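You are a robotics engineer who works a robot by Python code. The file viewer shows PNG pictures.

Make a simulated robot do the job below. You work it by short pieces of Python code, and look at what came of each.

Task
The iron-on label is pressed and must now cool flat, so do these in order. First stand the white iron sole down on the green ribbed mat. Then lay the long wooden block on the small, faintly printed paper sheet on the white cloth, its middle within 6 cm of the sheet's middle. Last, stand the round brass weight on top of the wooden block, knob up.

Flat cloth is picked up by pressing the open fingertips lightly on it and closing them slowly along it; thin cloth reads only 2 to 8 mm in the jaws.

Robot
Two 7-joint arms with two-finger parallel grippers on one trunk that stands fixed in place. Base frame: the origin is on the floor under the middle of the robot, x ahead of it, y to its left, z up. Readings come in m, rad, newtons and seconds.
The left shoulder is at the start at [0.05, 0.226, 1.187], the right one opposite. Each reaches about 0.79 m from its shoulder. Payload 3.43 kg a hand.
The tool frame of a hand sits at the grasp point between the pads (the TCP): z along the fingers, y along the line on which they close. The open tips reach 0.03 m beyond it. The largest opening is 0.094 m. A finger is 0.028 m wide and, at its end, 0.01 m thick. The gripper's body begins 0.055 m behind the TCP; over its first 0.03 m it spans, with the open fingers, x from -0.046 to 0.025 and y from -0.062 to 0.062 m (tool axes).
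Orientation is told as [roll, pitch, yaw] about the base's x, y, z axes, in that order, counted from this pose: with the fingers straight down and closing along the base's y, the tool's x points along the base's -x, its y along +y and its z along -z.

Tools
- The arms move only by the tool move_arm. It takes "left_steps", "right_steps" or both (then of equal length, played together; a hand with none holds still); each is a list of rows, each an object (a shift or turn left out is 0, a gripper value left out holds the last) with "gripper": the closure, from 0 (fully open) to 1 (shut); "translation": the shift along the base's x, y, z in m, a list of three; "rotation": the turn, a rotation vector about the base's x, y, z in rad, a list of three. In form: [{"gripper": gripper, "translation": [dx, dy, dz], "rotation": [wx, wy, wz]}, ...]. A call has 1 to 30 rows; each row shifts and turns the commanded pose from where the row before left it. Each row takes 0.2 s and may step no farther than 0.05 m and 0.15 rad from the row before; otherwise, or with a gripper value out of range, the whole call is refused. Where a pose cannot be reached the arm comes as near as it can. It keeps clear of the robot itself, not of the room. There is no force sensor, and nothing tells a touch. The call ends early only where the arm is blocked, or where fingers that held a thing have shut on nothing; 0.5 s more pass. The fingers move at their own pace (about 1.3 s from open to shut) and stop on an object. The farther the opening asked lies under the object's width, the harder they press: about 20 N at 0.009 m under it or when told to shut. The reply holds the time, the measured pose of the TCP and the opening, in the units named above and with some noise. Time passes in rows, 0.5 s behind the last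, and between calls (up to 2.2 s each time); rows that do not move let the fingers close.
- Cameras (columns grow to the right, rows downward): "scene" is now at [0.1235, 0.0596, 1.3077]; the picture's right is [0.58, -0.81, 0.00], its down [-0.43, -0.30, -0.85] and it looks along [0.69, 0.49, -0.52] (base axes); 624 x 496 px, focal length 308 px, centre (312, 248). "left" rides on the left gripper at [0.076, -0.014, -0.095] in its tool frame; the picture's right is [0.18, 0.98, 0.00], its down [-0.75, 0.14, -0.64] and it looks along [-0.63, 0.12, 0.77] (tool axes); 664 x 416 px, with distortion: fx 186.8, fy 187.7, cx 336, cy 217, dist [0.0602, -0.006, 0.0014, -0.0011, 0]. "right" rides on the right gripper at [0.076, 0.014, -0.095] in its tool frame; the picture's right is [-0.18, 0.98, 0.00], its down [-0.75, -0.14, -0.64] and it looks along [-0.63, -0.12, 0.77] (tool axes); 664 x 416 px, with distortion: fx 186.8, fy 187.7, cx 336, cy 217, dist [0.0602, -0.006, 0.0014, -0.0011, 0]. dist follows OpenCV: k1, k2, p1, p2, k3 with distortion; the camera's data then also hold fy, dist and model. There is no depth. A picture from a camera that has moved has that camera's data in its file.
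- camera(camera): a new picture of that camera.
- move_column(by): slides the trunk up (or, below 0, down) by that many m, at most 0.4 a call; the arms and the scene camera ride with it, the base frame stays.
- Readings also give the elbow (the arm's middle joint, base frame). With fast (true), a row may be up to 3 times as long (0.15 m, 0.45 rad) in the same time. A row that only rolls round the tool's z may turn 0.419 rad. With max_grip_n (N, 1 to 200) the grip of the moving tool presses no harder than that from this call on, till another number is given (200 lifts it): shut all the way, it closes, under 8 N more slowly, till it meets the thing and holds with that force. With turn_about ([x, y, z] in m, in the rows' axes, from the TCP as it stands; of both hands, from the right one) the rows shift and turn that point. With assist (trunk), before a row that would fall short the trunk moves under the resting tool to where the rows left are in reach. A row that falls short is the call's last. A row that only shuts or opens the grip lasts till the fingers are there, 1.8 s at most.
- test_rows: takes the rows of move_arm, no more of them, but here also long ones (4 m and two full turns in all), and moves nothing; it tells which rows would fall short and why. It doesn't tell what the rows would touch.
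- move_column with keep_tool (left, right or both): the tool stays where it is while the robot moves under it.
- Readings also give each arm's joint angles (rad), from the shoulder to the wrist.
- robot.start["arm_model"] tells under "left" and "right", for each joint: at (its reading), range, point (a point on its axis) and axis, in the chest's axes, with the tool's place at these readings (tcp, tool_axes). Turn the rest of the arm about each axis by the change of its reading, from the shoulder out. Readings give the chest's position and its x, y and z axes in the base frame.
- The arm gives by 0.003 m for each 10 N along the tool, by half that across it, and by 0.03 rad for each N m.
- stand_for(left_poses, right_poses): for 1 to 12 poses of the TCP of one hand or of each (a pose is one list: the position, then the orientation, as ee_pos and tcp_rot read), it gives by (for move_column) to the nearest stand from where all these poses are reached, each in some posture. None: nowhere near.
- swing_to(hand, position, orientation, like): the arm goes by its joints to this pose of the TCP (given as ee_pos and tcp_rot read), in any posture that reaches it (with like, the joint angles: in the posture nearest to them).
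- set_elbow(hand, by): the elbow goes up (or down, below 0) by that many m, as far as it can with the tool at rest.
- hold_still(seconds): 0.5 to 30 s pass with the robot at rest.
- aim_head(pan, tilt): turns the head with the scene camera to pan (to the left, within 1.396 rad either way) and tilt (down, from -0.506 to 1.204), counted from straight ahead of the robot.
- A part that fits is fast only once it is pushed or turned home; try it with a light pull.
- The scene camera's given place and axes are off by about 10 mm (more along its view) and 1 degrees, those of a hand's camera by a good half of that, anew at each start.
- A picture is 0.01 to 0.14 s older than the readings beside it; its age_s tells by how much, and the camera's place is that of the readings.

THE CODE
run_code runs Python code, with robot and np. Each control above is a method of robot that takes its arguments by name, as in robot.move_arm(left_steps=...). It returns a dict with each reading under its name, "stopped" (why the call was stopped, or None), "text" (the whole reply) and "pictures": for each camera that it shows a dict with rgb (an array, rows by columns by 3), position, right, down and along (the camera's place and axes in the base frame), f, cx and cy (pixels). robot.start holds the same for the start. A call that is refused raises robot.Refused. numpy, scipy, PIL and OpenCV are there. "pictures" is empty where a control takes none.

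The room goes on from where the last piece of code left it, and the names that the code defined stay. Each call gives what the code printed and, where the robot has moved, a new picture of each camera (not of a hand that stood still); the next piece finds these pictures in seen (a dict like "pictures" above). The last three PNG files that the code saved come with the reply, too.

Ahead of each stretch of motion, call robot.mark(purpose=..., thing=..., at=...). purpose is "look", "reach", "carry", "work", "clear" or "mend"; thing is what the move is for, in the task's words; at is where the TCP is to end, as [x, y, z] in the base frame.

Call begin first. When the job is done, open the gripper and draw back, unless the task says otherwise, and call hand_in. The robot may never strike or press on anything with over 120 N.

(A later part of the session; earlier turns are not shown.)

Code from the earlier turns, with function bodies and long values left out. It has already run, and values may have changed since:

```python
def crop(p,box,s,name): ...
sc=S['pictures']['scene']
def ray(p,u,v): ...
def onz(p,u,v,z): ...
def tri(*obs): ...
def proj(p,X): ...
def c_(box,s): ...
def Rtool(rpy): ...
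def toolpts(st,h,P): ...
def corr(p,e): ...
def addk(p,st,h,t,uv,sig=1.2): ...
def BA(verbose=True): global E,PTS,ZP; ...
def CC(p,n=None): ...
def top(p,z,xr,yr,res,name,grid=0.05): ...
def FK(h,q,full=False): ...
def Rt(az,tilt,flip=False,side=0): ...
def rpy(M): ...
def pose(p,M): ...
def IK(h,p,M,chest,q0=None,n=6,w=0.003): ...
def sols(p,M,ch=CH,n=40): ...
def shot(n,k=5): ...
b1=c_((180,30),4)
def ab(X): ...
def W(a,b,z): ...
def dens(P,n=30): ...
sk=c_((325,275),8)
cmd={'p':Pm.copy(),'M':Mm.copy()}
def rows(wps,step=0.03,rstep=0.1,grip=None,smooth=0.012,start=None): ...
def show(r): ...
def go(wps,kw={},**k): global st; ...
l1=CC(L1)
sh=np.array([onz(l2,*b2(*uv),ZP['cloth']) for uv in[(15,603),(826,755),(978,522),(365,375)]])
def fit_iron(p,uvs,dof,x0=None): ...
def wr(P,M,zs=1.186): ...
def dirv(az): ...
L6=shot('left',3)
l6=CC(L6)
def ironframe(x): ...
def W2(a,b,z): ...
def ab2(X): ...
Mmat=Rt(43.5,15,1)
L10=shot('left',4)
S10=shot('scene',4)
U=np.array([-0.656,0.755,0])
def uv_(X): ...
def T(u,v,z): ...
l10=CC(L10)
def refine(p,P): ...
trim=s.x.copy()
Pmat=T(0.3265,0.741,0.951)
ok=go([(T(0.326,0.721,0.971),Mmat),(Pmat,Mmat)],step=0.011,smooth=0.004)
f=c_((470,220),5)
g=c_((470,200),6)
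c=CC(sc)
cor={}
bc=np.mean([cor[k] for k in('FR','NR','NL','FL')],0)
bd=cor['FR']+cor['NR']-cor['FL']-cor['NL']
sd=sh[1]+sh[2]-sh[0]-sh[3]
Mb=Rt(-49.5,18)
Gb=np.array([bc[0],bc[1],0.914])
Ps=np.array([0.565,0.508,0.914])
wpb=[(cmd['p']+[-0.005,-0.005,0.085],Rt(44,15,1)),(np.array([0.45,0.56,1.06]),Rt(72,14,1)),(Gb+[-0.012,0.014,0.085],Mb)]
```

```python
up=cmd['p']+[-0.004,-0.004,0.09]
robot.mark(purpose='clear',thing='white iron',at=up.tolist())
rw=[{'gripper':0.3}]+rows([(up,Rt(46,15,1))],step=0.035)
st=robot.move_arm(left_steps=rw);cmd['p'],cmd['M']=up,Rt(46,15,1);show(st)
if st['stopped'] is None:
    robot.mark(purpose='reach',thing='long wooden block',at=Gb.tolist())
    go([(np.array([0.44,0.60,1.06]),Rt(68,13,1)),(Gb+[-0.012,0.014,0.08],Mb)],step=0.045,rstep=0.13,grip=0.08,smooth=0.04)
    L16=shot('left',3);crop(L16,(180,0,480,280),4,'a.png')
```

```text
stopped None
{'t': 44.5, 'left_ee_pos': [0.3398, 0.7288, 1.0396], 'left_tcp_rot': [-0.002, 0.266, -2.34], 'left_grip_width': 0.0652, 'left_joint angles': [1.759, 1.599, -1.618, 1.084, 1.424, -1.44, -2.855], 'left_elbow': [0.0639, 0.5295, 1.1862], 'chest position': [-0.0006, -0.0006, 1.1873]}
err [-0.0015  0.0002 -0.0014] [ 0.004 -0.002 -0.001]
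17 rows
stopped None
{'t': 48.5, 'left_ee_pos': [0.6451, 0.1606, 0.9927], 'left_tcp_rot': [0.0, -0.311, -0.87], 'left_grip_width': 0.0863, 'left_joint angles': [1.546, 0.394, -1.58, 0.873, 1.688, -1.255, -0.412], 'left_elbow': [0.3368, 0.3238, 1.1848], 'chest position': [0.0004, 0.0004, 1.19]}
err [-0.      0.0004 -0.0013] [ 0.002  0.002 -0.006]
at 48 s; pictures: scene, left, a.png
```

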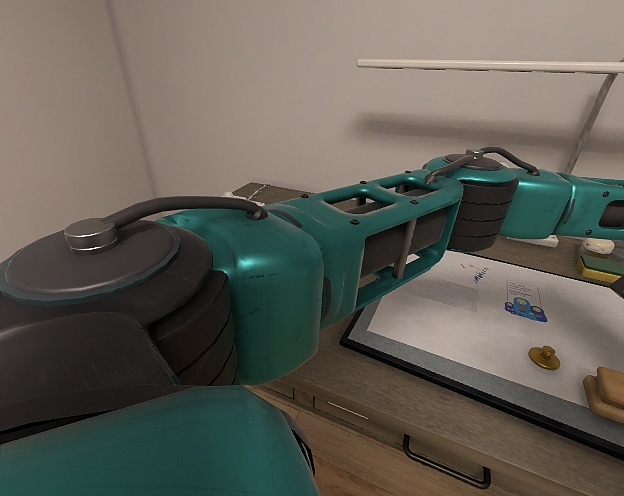

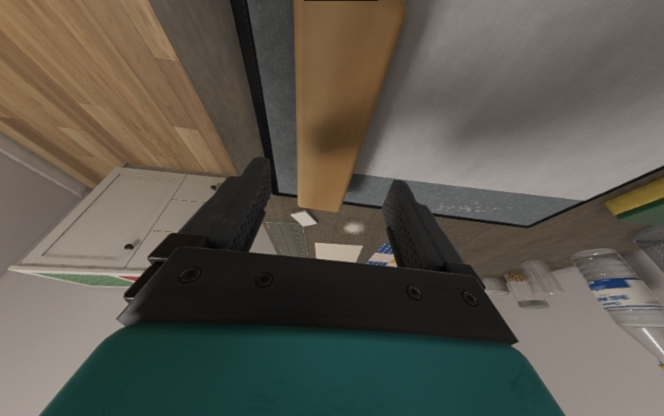

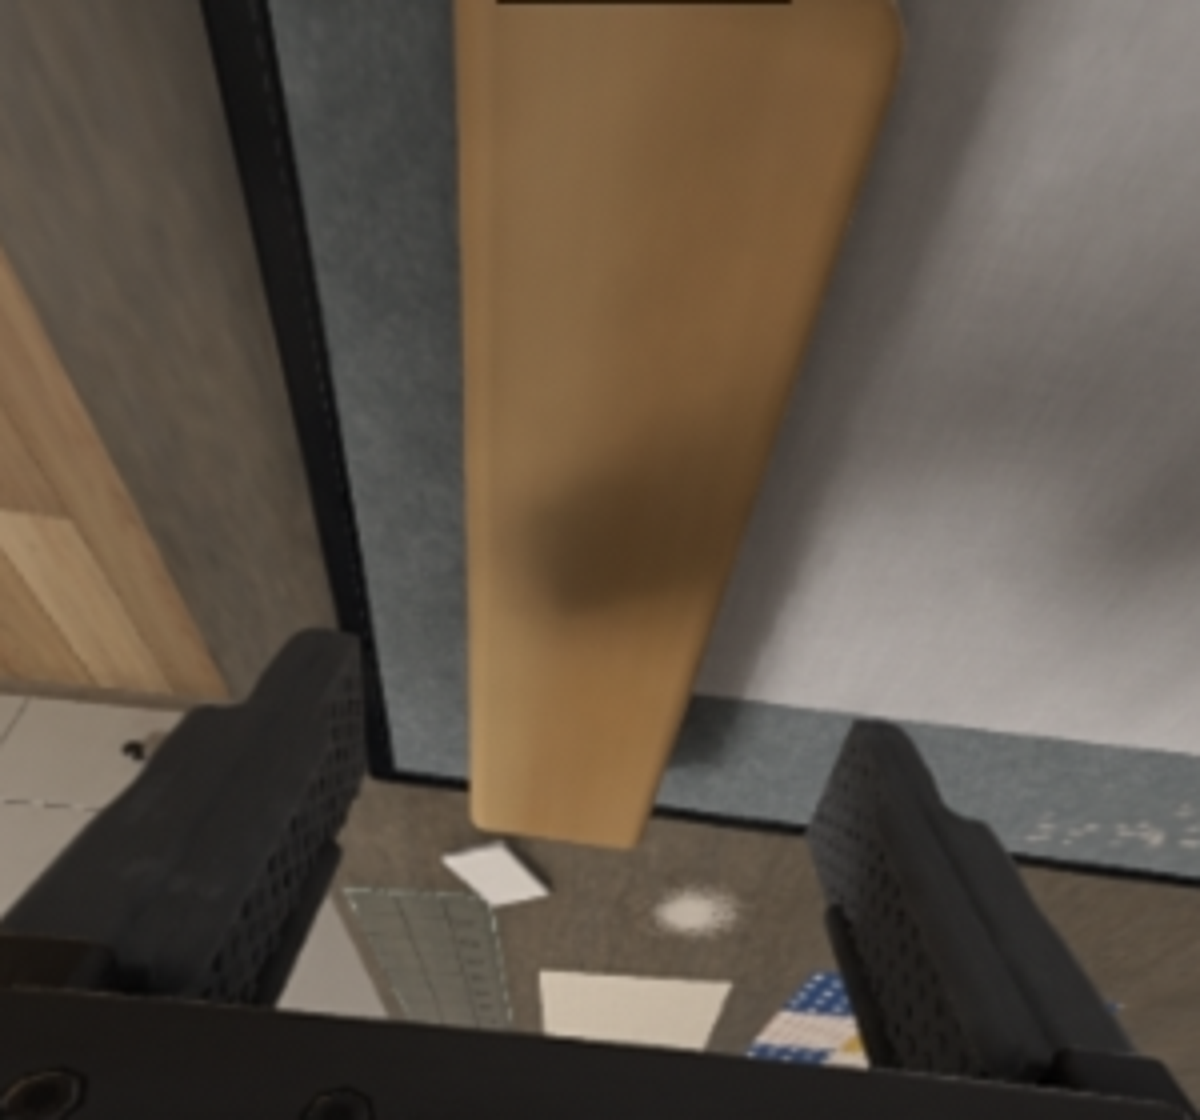

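```python
l16=CC(L16);f=c_((180,0),4)
for p in[(455,10),(465,400),(472,822),(903,50),(790,400),(642,845),(885,0),(560,842)]: print(p,uv_(onz(l16,*f(*p),0.914)))
print(uv_(Gb),uv_(onz(l16,*f(392,772),0.875)),uv_(PTS['felt NR']))
```

```text
(455, 10) [-0.234  0.561  0.914]
(465, 400) [-0.28   0.561  0.914]
(472, 822) [-0.412  0.56   0.914]
(903, 50) [-0.228  0.618  0.914]
(790, 400) [-0.269  0.618  0.914]
(642, 845) [-0.413  0.618  0.914]
(885, 0) [-0.224  0.614  0.914]
(560, 842) [-0.417  0.59   0.914]
[-0.321  0.592  0.914] [-0.442  0.523  0.875] [-0.445  0.525  0.875]
at 48 s; pictures: none, as the robot has not moved
```

```python
Gb=T(-0.3175,0.590,0.915);Mb=Rt(-49.1,18)
robot.mark(purpose='reach',thing='long wooden block',at=Gb.tolist())
rw=rows([(Gb,Mb)],step=0.025)+[{'gripper':1.0}]
t=robot.test_rows(left_steps=rw)['text'];print(t)
if 'every row' in t:
    st=robot.move_arm(left_steps=rw);cmd['p'],cmd['M']=Gb,Mb;show(st);stb=st
```

```text
every row is in reach
stopped None
{'t': 51.3, 'left_ee_pos': [0.6535, 0.1486, 0.9164], 'left_tcp_rot': [0.002, -0.313, -0.861], 'left_grip_width': 0.0622, 'left_joint angles': [1.431, 0.297, -1.63, 0.724, 1.696, -1.122, -0.471], 'left_elbow': [0.345, 0.2949, 1.1459], 'chest position': [0.0004, -0.0003, 1.1887]}
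err [-0.0002  0.0013  0.0014] [ 0.002 -0.001 -0.003]
at 51 s; pictures: scene, left
```

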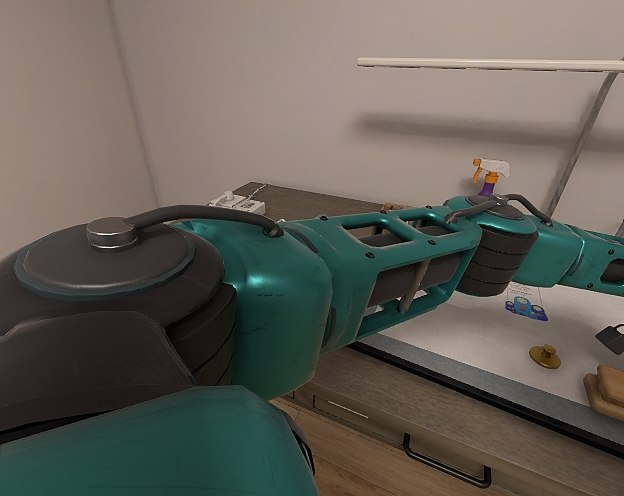

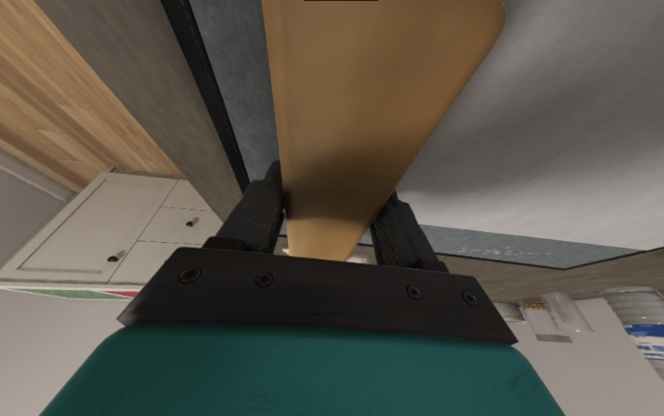

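```python
L17=shot('left',2)
Ps=sh.mean(0)+0.003*U;Ps[2]=0.9155;Ms=Rt(-48.4,18)
robot.mark(purpose='carry',thing='long wooden block',at=Ps.tolist())
go([(Gb+[0,0,0.04],Mb),(Gb+[-0.005,0.02,0.07],Mb)],step=0.022,smooth=0.008)
```

```text
6 rows
stopped None
{'t': 52.9, 'left_ee_pos': [0.6491, 0.1665, 0.984], 'left_tcp_rot': [0.002, -0.311, -0.861], 'left_grip_width': 0.0622, 'left_joint angles': [1.559, 0.391, -1.628, 0.852, 1.728, -1.23, -0.426], 'left_elbow': [0.3373, 0.3207, 1.1815], 'chest position': [0.0005, 0.0007, 1.1859]}
err [ 0.0004 -0.0008 -0.001 ] [ 0.004  0.001 -0.003]
at 53 s; pictures: scene, left
```

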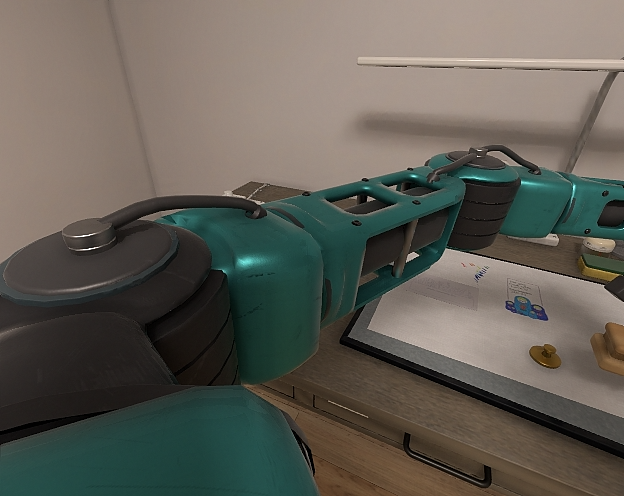

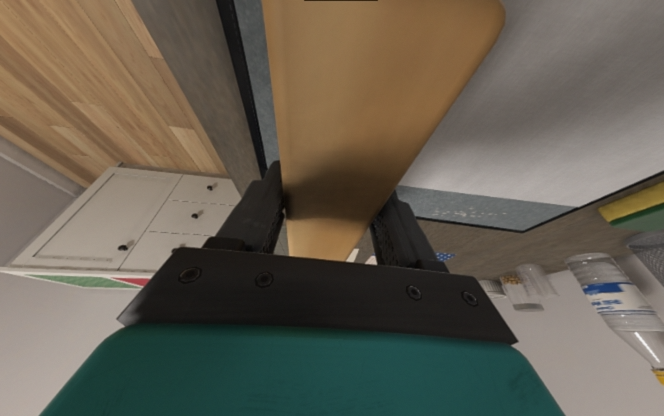

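```python
rw=rows([(Ps+[0.006,-0.025,0.068],Ms),(Ps+[0,0,0.04],Ms),(Ps+[0,0,0.012],Ms)],step=0.04,smooth=0.015)+[{'translation':[0,0,-0.008]},{'translation':[0,0,-0.004]}]
t=robot.test_rows(left_steps=rw)['text'];print(t)
if 'every row' in t:
    st=robot.move_arm(left_steps=rw);cmd['p'],cmd['M']=Ps,Ms;show(st)
    S18=shot('scene',4);crop(S18,(370,220,580,380),5,'a.png')
    R18=shot('right',3);crop(R18,(480,80,664,260),5,'b.png')
```

```text
every row is in reach
stopped None
{'t': 55.9, 'left_ee_pos': [0.5628, 0.5082, 0.9159], 'left_tcp_rot': [0.002, -0.315, -0.844], 'left_grip_width': 0.0622, 'left_joint angles': [1.354, 0.89, -1.491, 0.602, 1.862, -1.285, -1.203], 'left_elbow': [0.253, 0.4465, 1.144], 'chest position': [-0.0007, 0.0002, 1.1873]}
err [-0.0005 -0.0021  0.0004] [ 0.001 -0.002  0.001]
at 56 s; pictures: scene, left, a.png, b.png
```

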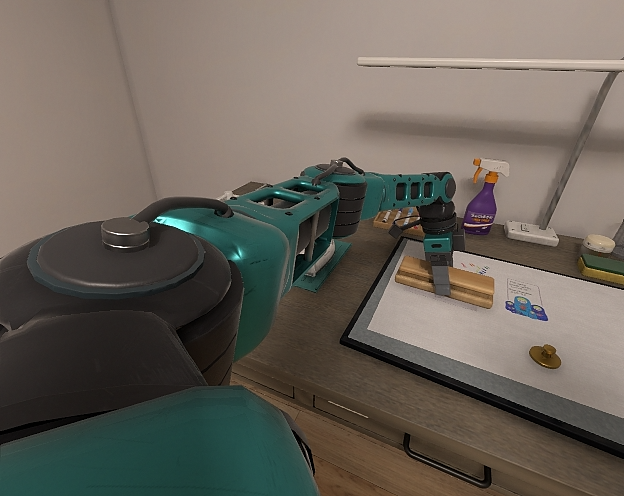

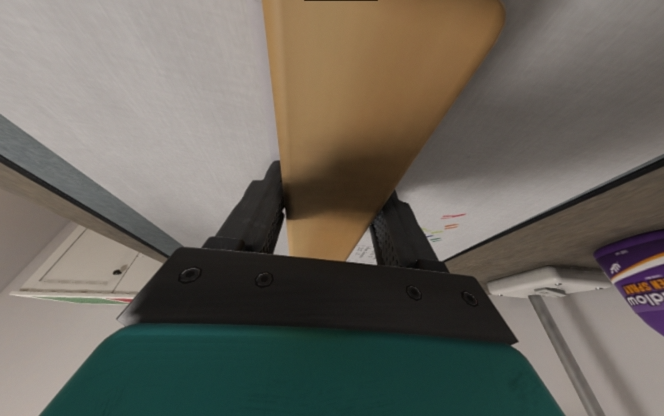

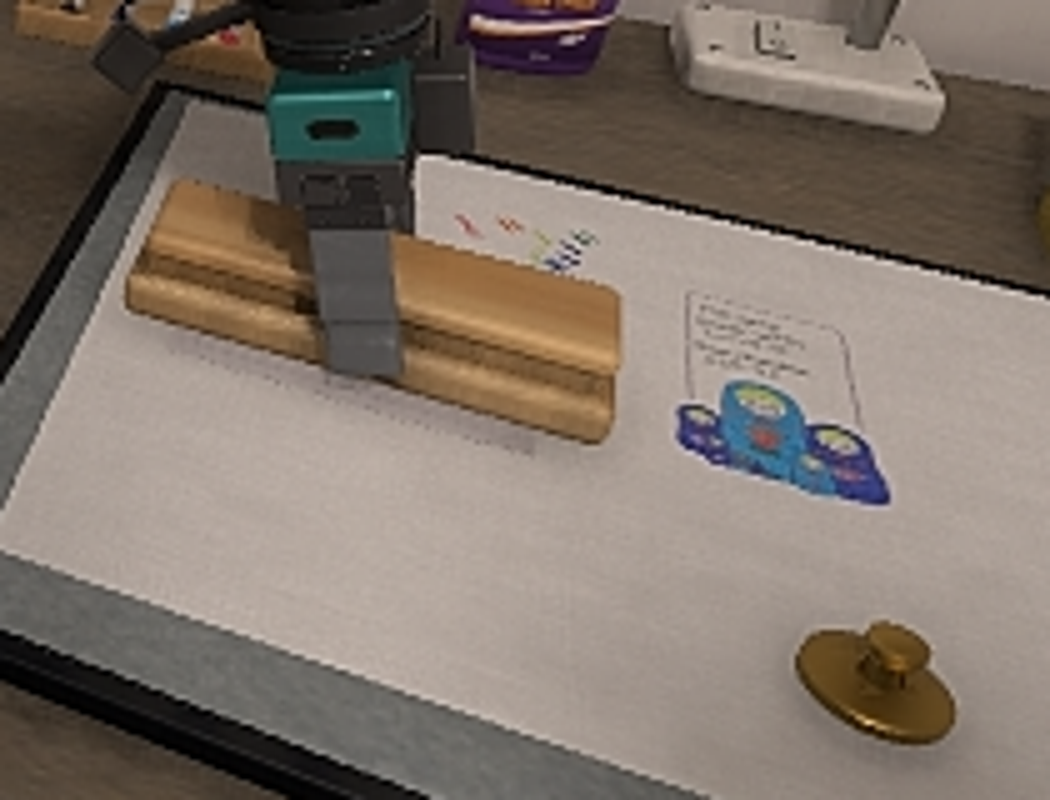

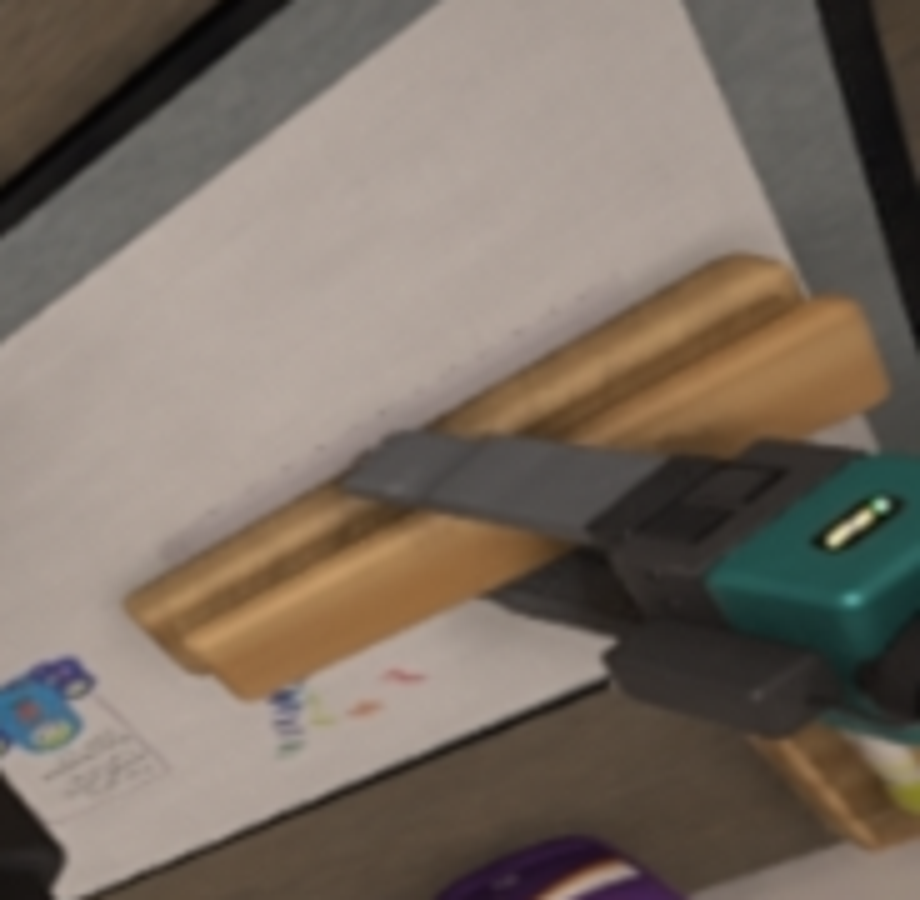

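```python
Gw=np.array([0.599,0.2922,0.917]);Mw=Rt(-32,6)
up=cmd['p']+[-0.003,0.0,0.06]
robot.mark(purpose='clear',thing='long wooden block',at=up.tolist())
rw=[{'gripper':0.1}]+rows([(up,Rt(-48.4,15))],step=0.03)
st=robot.move_arm(left_steps=rw);cmd['p'],cmd['M']=up,Rt(-48.4,15);show(st)
if st['stopped'] is None:
    robot.mark(purpose='reach',thing='round brass weight',at=Gw.tolist())
    go([(Gw+[-0.006,0.04,0.062],Mw),(Gw+[0,0,0.035],Mw)],step=0.04,grip=0.52,smooth=0.015)
    L19=shot('left',3);crop(L19,(240,60,440,260),5,'a.png')
    S19=shot('scene',4);crop(S19,(380,230,620,390),5,'b.png')
```

```text
stopped None
{'t': 57.7, 'left_ee_pos': [0.559, 0.509, 0.976], 'left_tcp_rot': [0.001, -0.262, -0.841], 'left_grip_width': 0.0844, 'left_joint angles': [1.508, 0.941, -1.562, 0.707, 1.812, -1.393, -1.103], 'left_elbow': [0.2456, 0.4592, 1.1761], 'chest position': [-0.0008, 0.0, 1.1877]}
err [-0.0013 -0.0013  0.0005] [ 0.    -0.001  0.004]
8 rows
stopped None
{'t': 59.8, 'left_ee_pos': [0.5973, 0.29, 0.9519], 'left_tcp_rot': [-0.001, -0.104, -0.561], 'left_grip_width': 0.0455, 'left_joint angles': [1.555, 0.651, -1.709, 1.049, 1.653, -1.335, -0.169], 'left_elbow': [0.3024, 0.3947, 1.1773], 'chest position': [-0.0008, 0.0, 1.1868]}
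err [-0.0017 -0.0022 -0.0001] [-0.     0.001 -0.003]
at 60 s; pictures: scene, left, a.png, b.png
```

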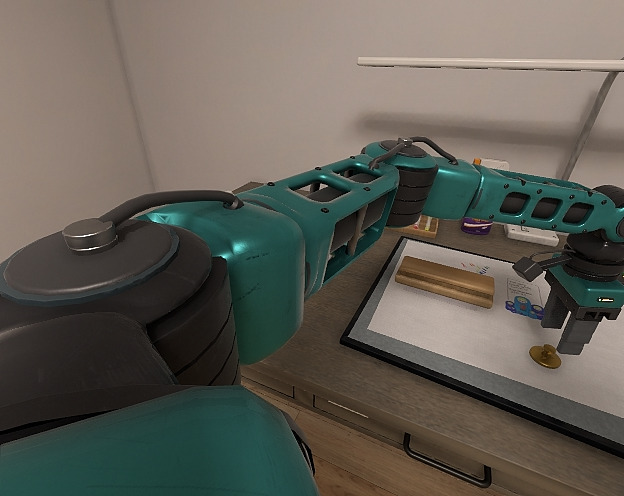

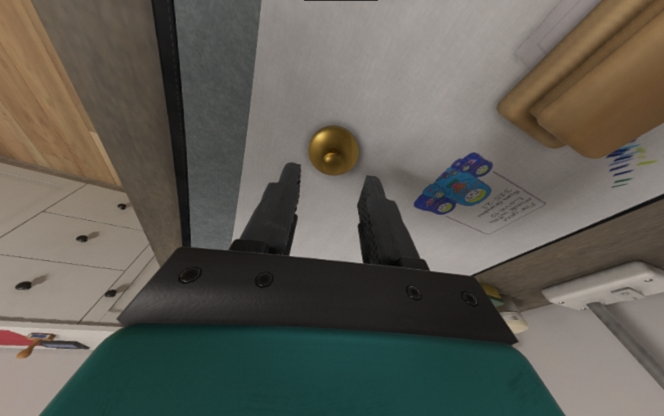

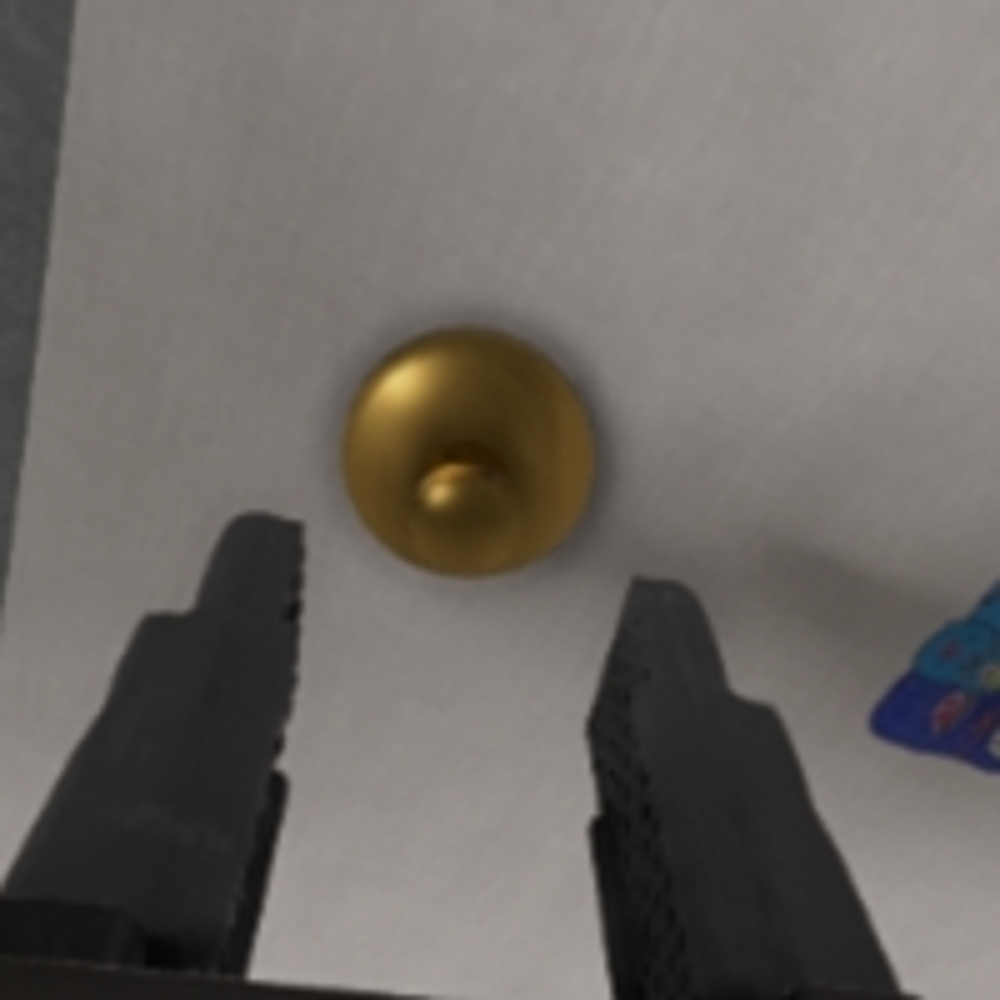

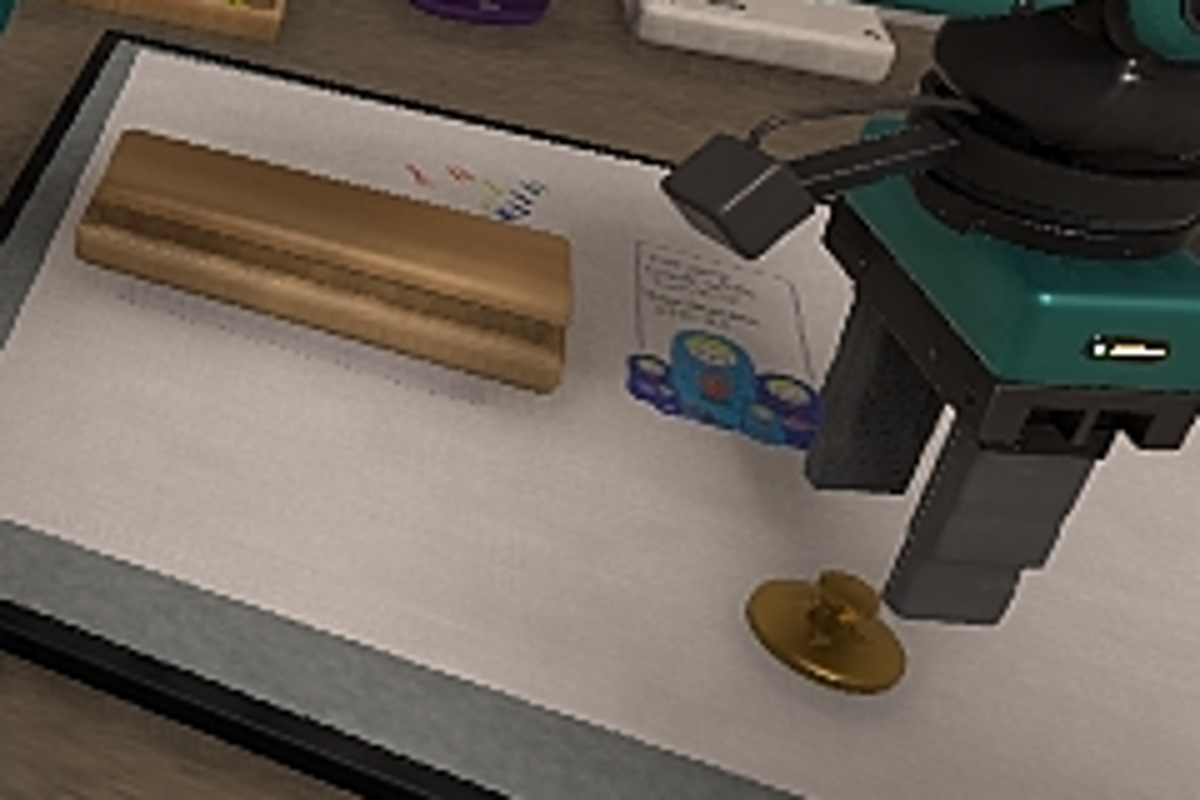

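```python
l19=CC(L19);f=c_((240,60),5);s19=corr(CC(S19),np.r_[0,0,0,trim]);h=c_((380,230),5)
kn=tri((c,*sk(168,122)),(l1,*b1(711,843)),(l10,*g(221,213)),(l19,*f(468,514)),(s19,*h(848,597)));print(kn)
di=tri((c,*sk(164,185)),(l1,*b1(696,853)),(l10,*g(157,173)),(l19,*f(470,456)),(s19,*h(825,633)));print(di)
print(onz(l19,*f(468,514),0.897),onz(l19,*f(470,456),0.877))
tp=np.array([onz(s19,*h(*p),0.917) for p in[(125,128),(571,238),(572,305),(92,185)]]);print(tp.round(3),tp.mean(0))
```

```text
(array([0.5982, 0.2916, 0.8957]), [0.0016, 0.0021, 0.0012, 0.0044, 0.0018])
(array([0.5979, 0.2916, 0.876 ]), [0.0006, 0.0006, 0.0018, 0.0043, 0.0021])
[0.59258155 0.29274996 0.897     ] [0.59278372 0.29261964 0.877     ]
[[0.525 0.596 0.917]
 [0.653 0.457 0.917]
 [0.614 0.422 0.917]
 [0.482 0.561 0.917]] [0.56831609 0.50885181 0.917     ]
at 60 s; pictures: none, as the robot has not moved
```

```python
Gw=np.array([0.595,0.2935,0.915])
robot.mark(purpose='reach',thing='round brass weight',at=Gw.tolist())
rw=rows([(Gw,Mw)],step=0.016)+[{'gripper':1.0}]
st=robot.move_arm(left_steps=rw);cmd['p'],cmd['M']=Gw,Mw;show(st);stw=st
L20=shot('left',3);crop(L20,(240,100,440,280),5,'a.png')
S20=shot('scene',3);crop(S20,(490,290,624,390),7,'b.png')
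```

```text
stopped None
{'t': 62.2, 'left_ee_pos': [0.5938, 0.2924, 0.914], 'left_tcp_rot': [-0.001, -0.104, -0.561], 'left_grip_width': 0.0172, 'left_joint angles': [1.48, 0.648, -1.707, 1.031, 1.628, -1.269, -0.18], 'left_elbow': [0.3026, 0.3923, 1.1597], 'chest position': [-0.0008, 0.0, 1.1868]}
err [-0.0012 -0.0011 -0.001 ] [-0.     0.001 -0.003]
at 62 s; pictures: scene, left, a.png, b.png
```

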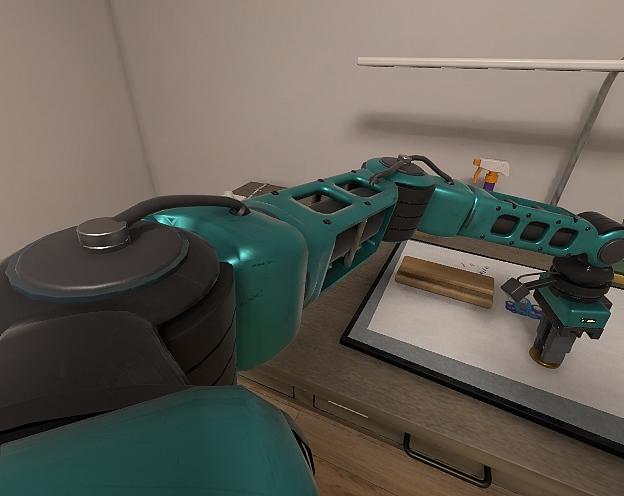

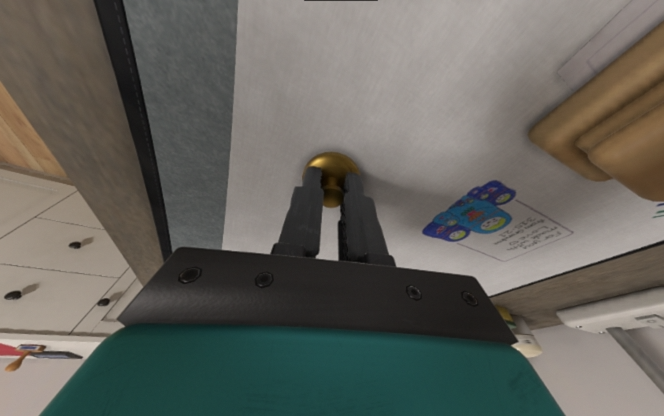

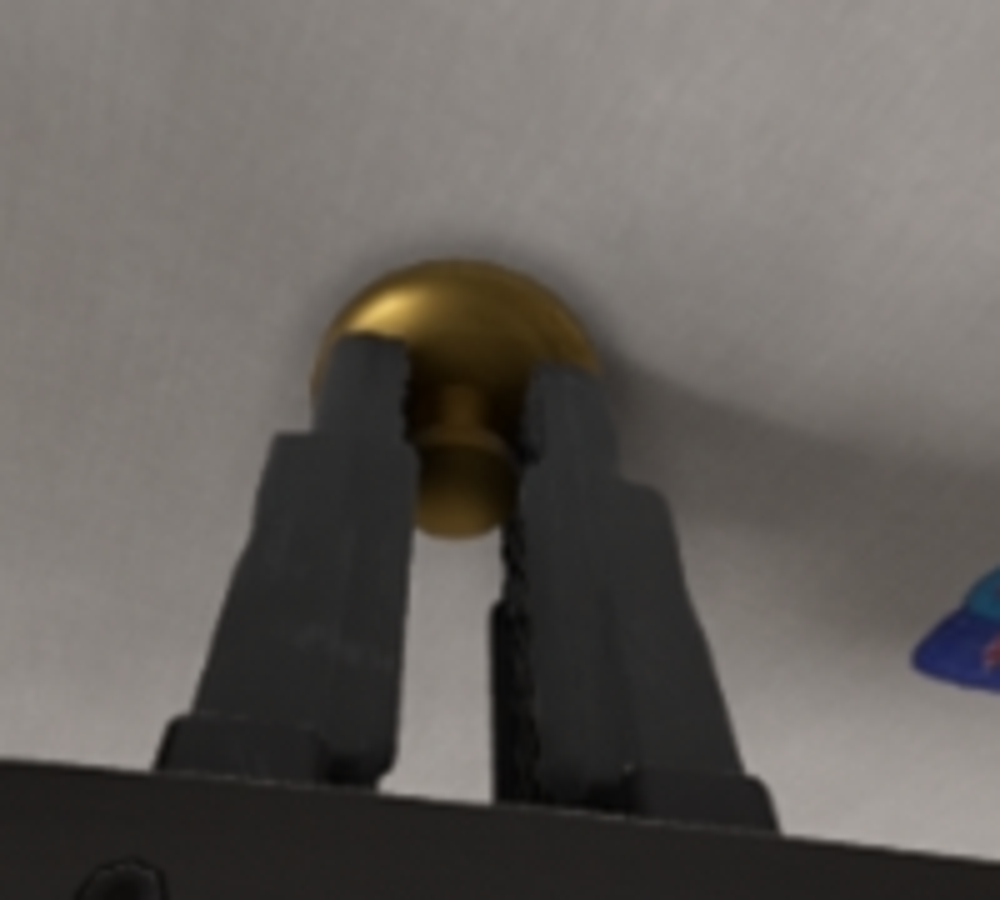

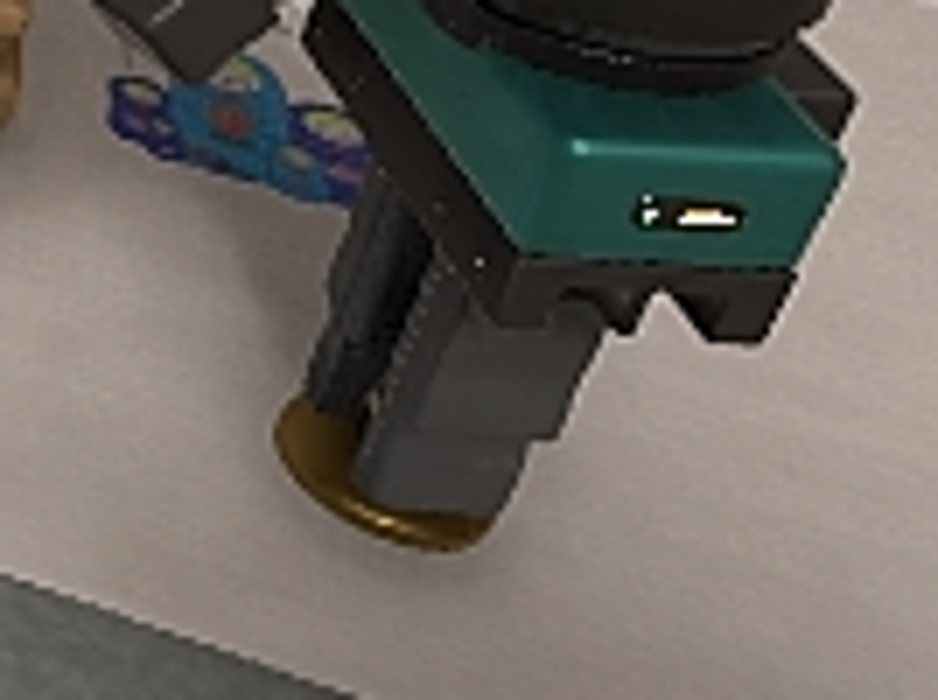

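```python
Pw=np.array([0.564,0.509,0.9585])
robot.mark(purpose='carry',thing='round brass weight',at=Pw.tolist())
rw=rows([(Gw+[0,0.005,0.055],Mw),(Gw+[-0.008,0.06,0.08],Mw),(Pw+[0.003,-0.022,0.037],Mw),(Pw+[0,0,0.025],Mw),(Pw+[0,0,0.011],Mw)],step=0.035,smooth=0.01)+[{'translation':[0,0,-0.007]},{'translation':[0,0,-0.004]}]
t=robot.test_rows(left_steps=rw)['text'];print(t)
if 'every row' in t:
    st=robot.move_arm(left_steps=rw);cmd['p'],cmd['M']=Pw,Mw;show(st)
    S21=shot('scene',4);crop(S21,(380,215,520,320),8,'a.png')
    L21=shot('left',3);crop(L21,(240,100,440,280),5,'b.png')
```

```text
every row is in reach
stopped None
{'t': 65.3, 'left_ee_pos': [0.5621, 0.5093, 0.9593], 'left_tcp_rot': [0.001, -0.105, -0.561], 'left_grip_width': 0.0172, 'left_joint angles': [1.527, 0.86, -1.656, 0.665, 1.719, -1.4, -0.766], 'left_elbow': [0.2631, 0.4402, 1.1785], 'chest position': [-0.0009, -0.0001, 1.1875]}
err [-0.0019  0.0003  0.0008] [ 0.001 -0.001 -0.002]
at 65 s; pictures: scene, left, a.png, b.png
```

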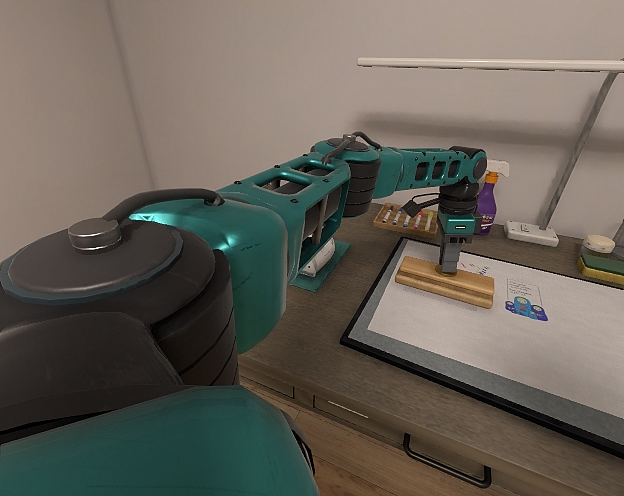

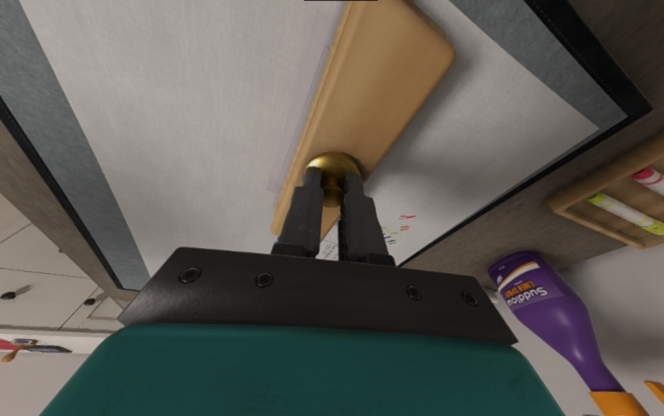

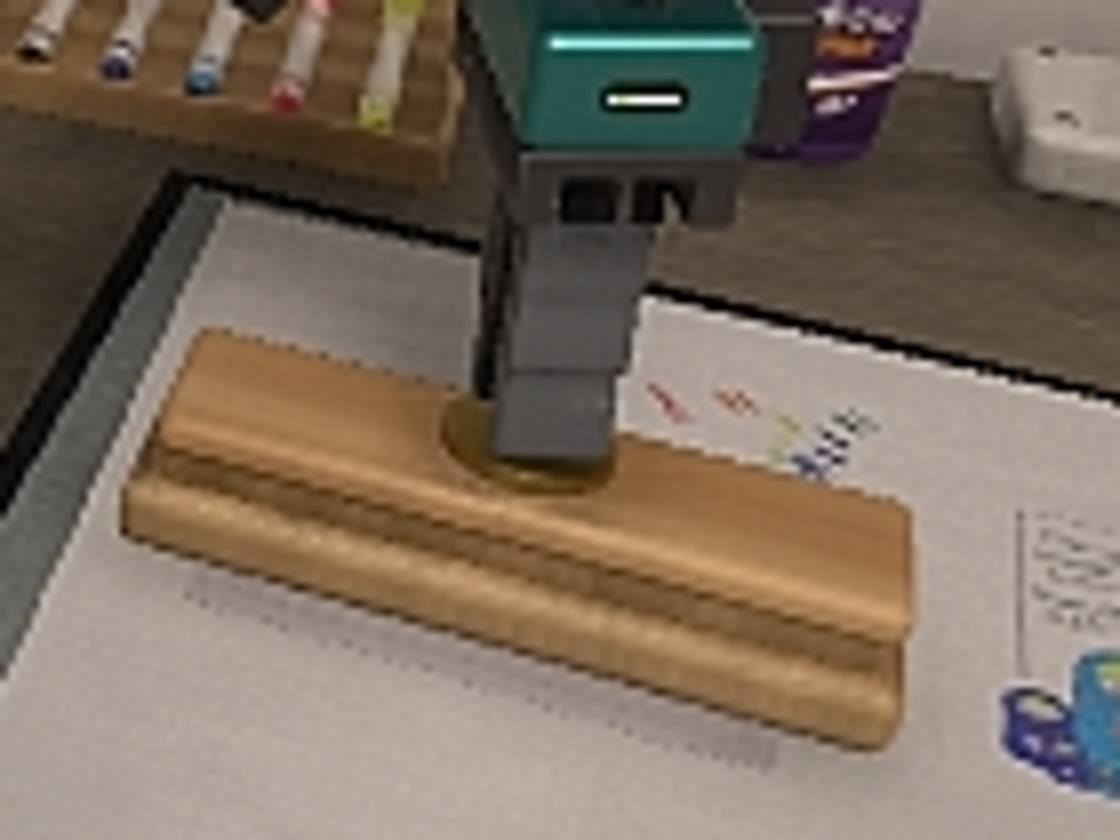

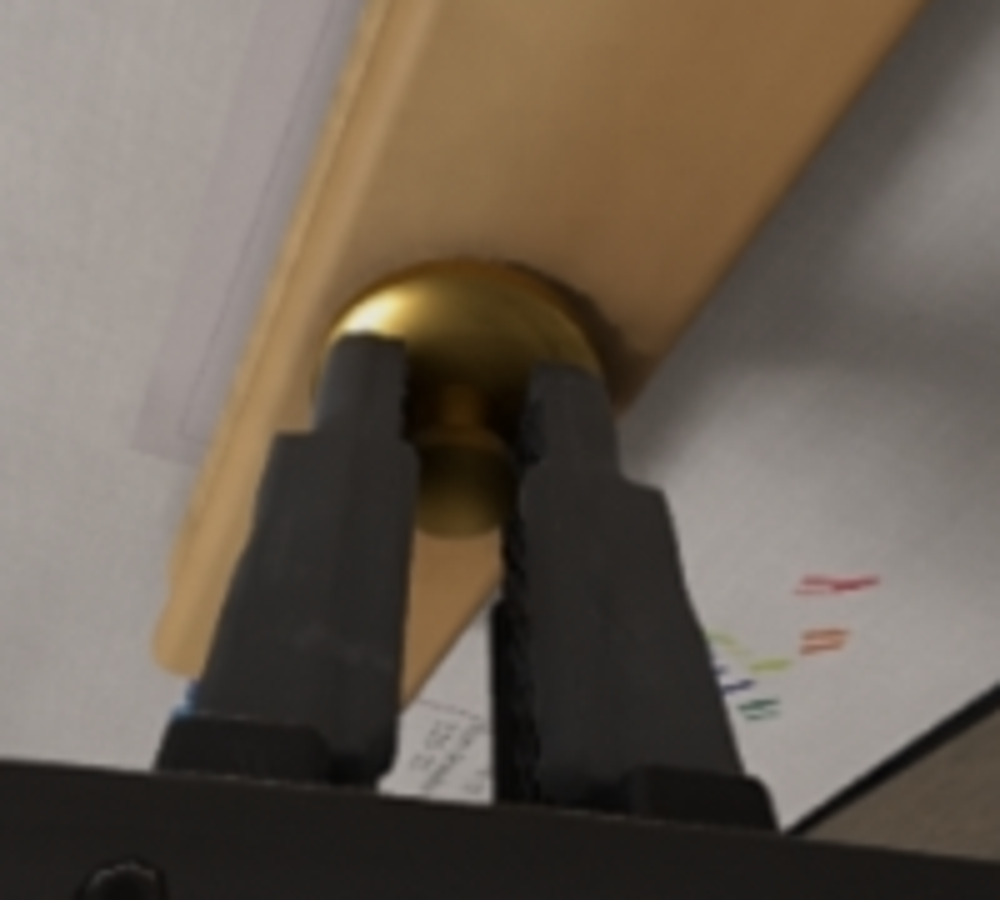

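```python
Pe=np.array([0.42,0.48,1.12]);Me=Rt(-15,6)
robot.mark(purpose='clear',thing='round brass weight',at=Pe.tolist())
P1=cmd['p']+[0,0,-0.002]
rw=[{'translation':[0,0,-0.002]},{'gripper':0.55}]+rows([(P1+[-0.003,-0.002,0.06],Mw),(Pe,Me)],step=0.04,start=(P1,Mw),grip=0.0,smooth=0.012)
t=robot.test_rows(left_steps=rw)['text'];print(t)
if 'every row' in t:
    st=robot.move_arm(left_steps=rw);cmd['p'],cmd['M']=Pe,Me;show(st)
    S22=shot('scene',5);crop(S22,(230,190,530,330),4.5,'a.png')
    R22=shot('right',3);crop(R22,(480,80,664,260),5,'b.png')
```

```text
every row is in reach
stopped None
{'t': 68.3, 'left_ee_pos': [0.4177, 0.4799, 1.1189], 'left_tcp_rot': [-0.001, -0.104, -0.261], 'left_grip_width': 0.0939, 'left_joint angles': [1.915, 1.384, -1.58, 1.573, 1.644, -1.796, -0.061], 'left_elbow': [0.1219, 0.5203, 1.2128], 'chest position': [0.0007, -0.0003, 1.1867]}
err [-0.0023 -0.0001 -0.0011] [-0.001  0.001  0.001]
at 68 s; pictures: scene, left, a.png, b.png
```

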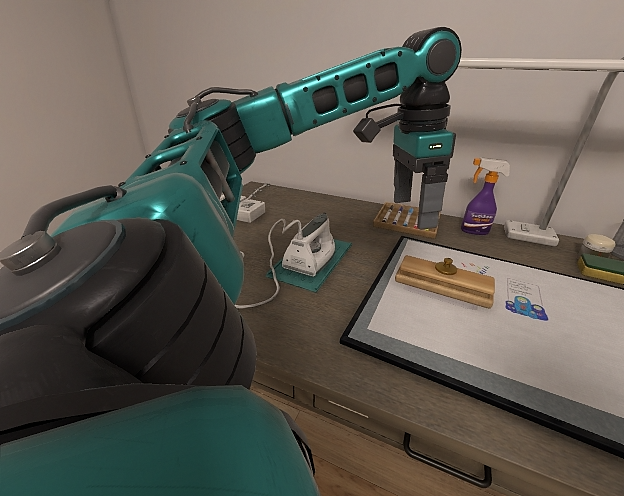

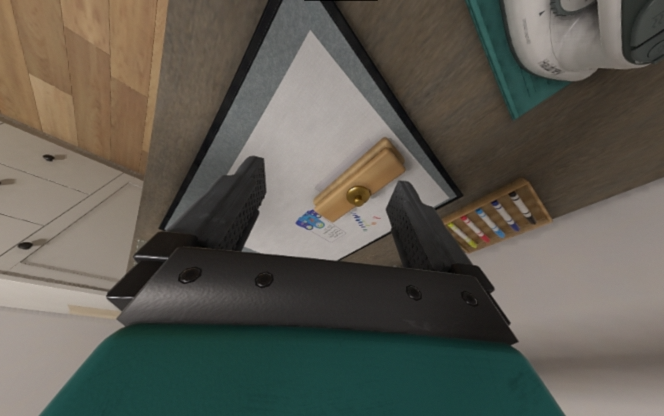

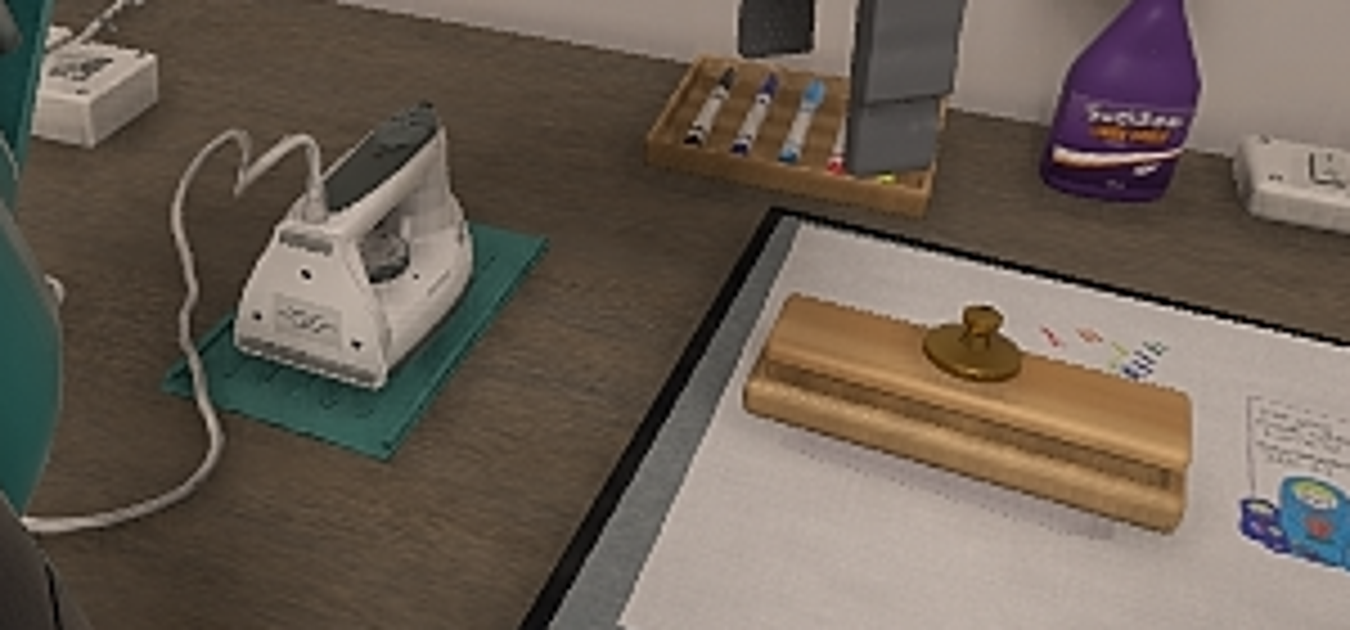

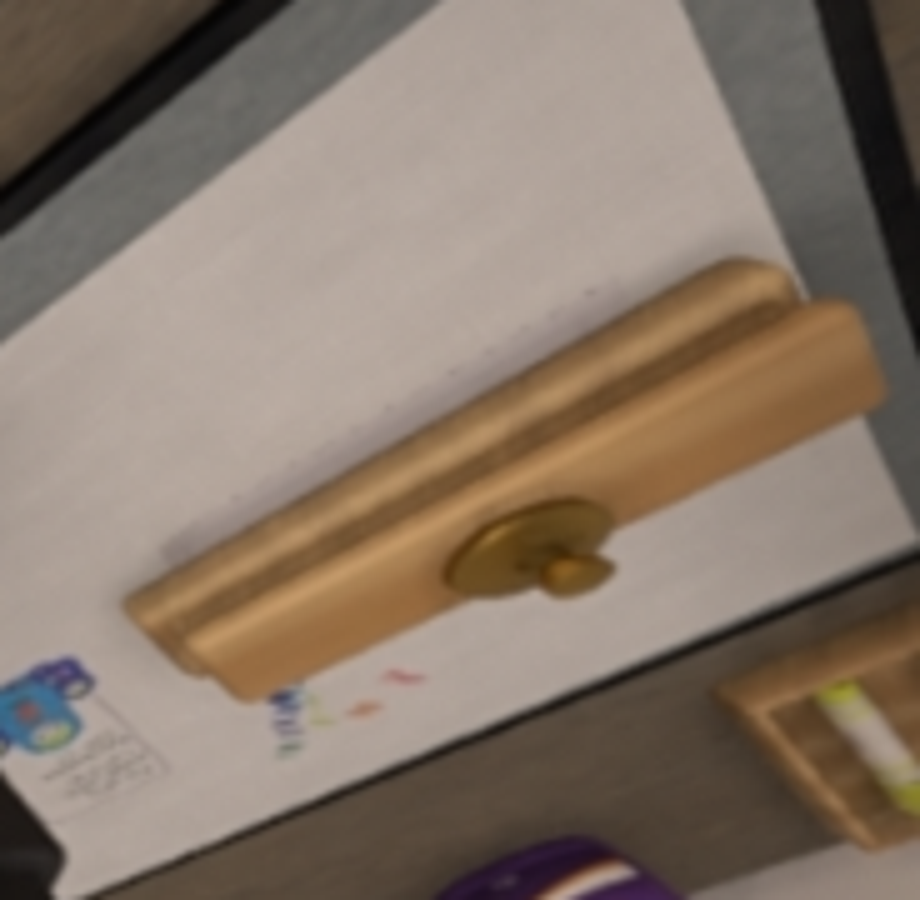

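Request:
hand_in()

```text
Handed in.
```

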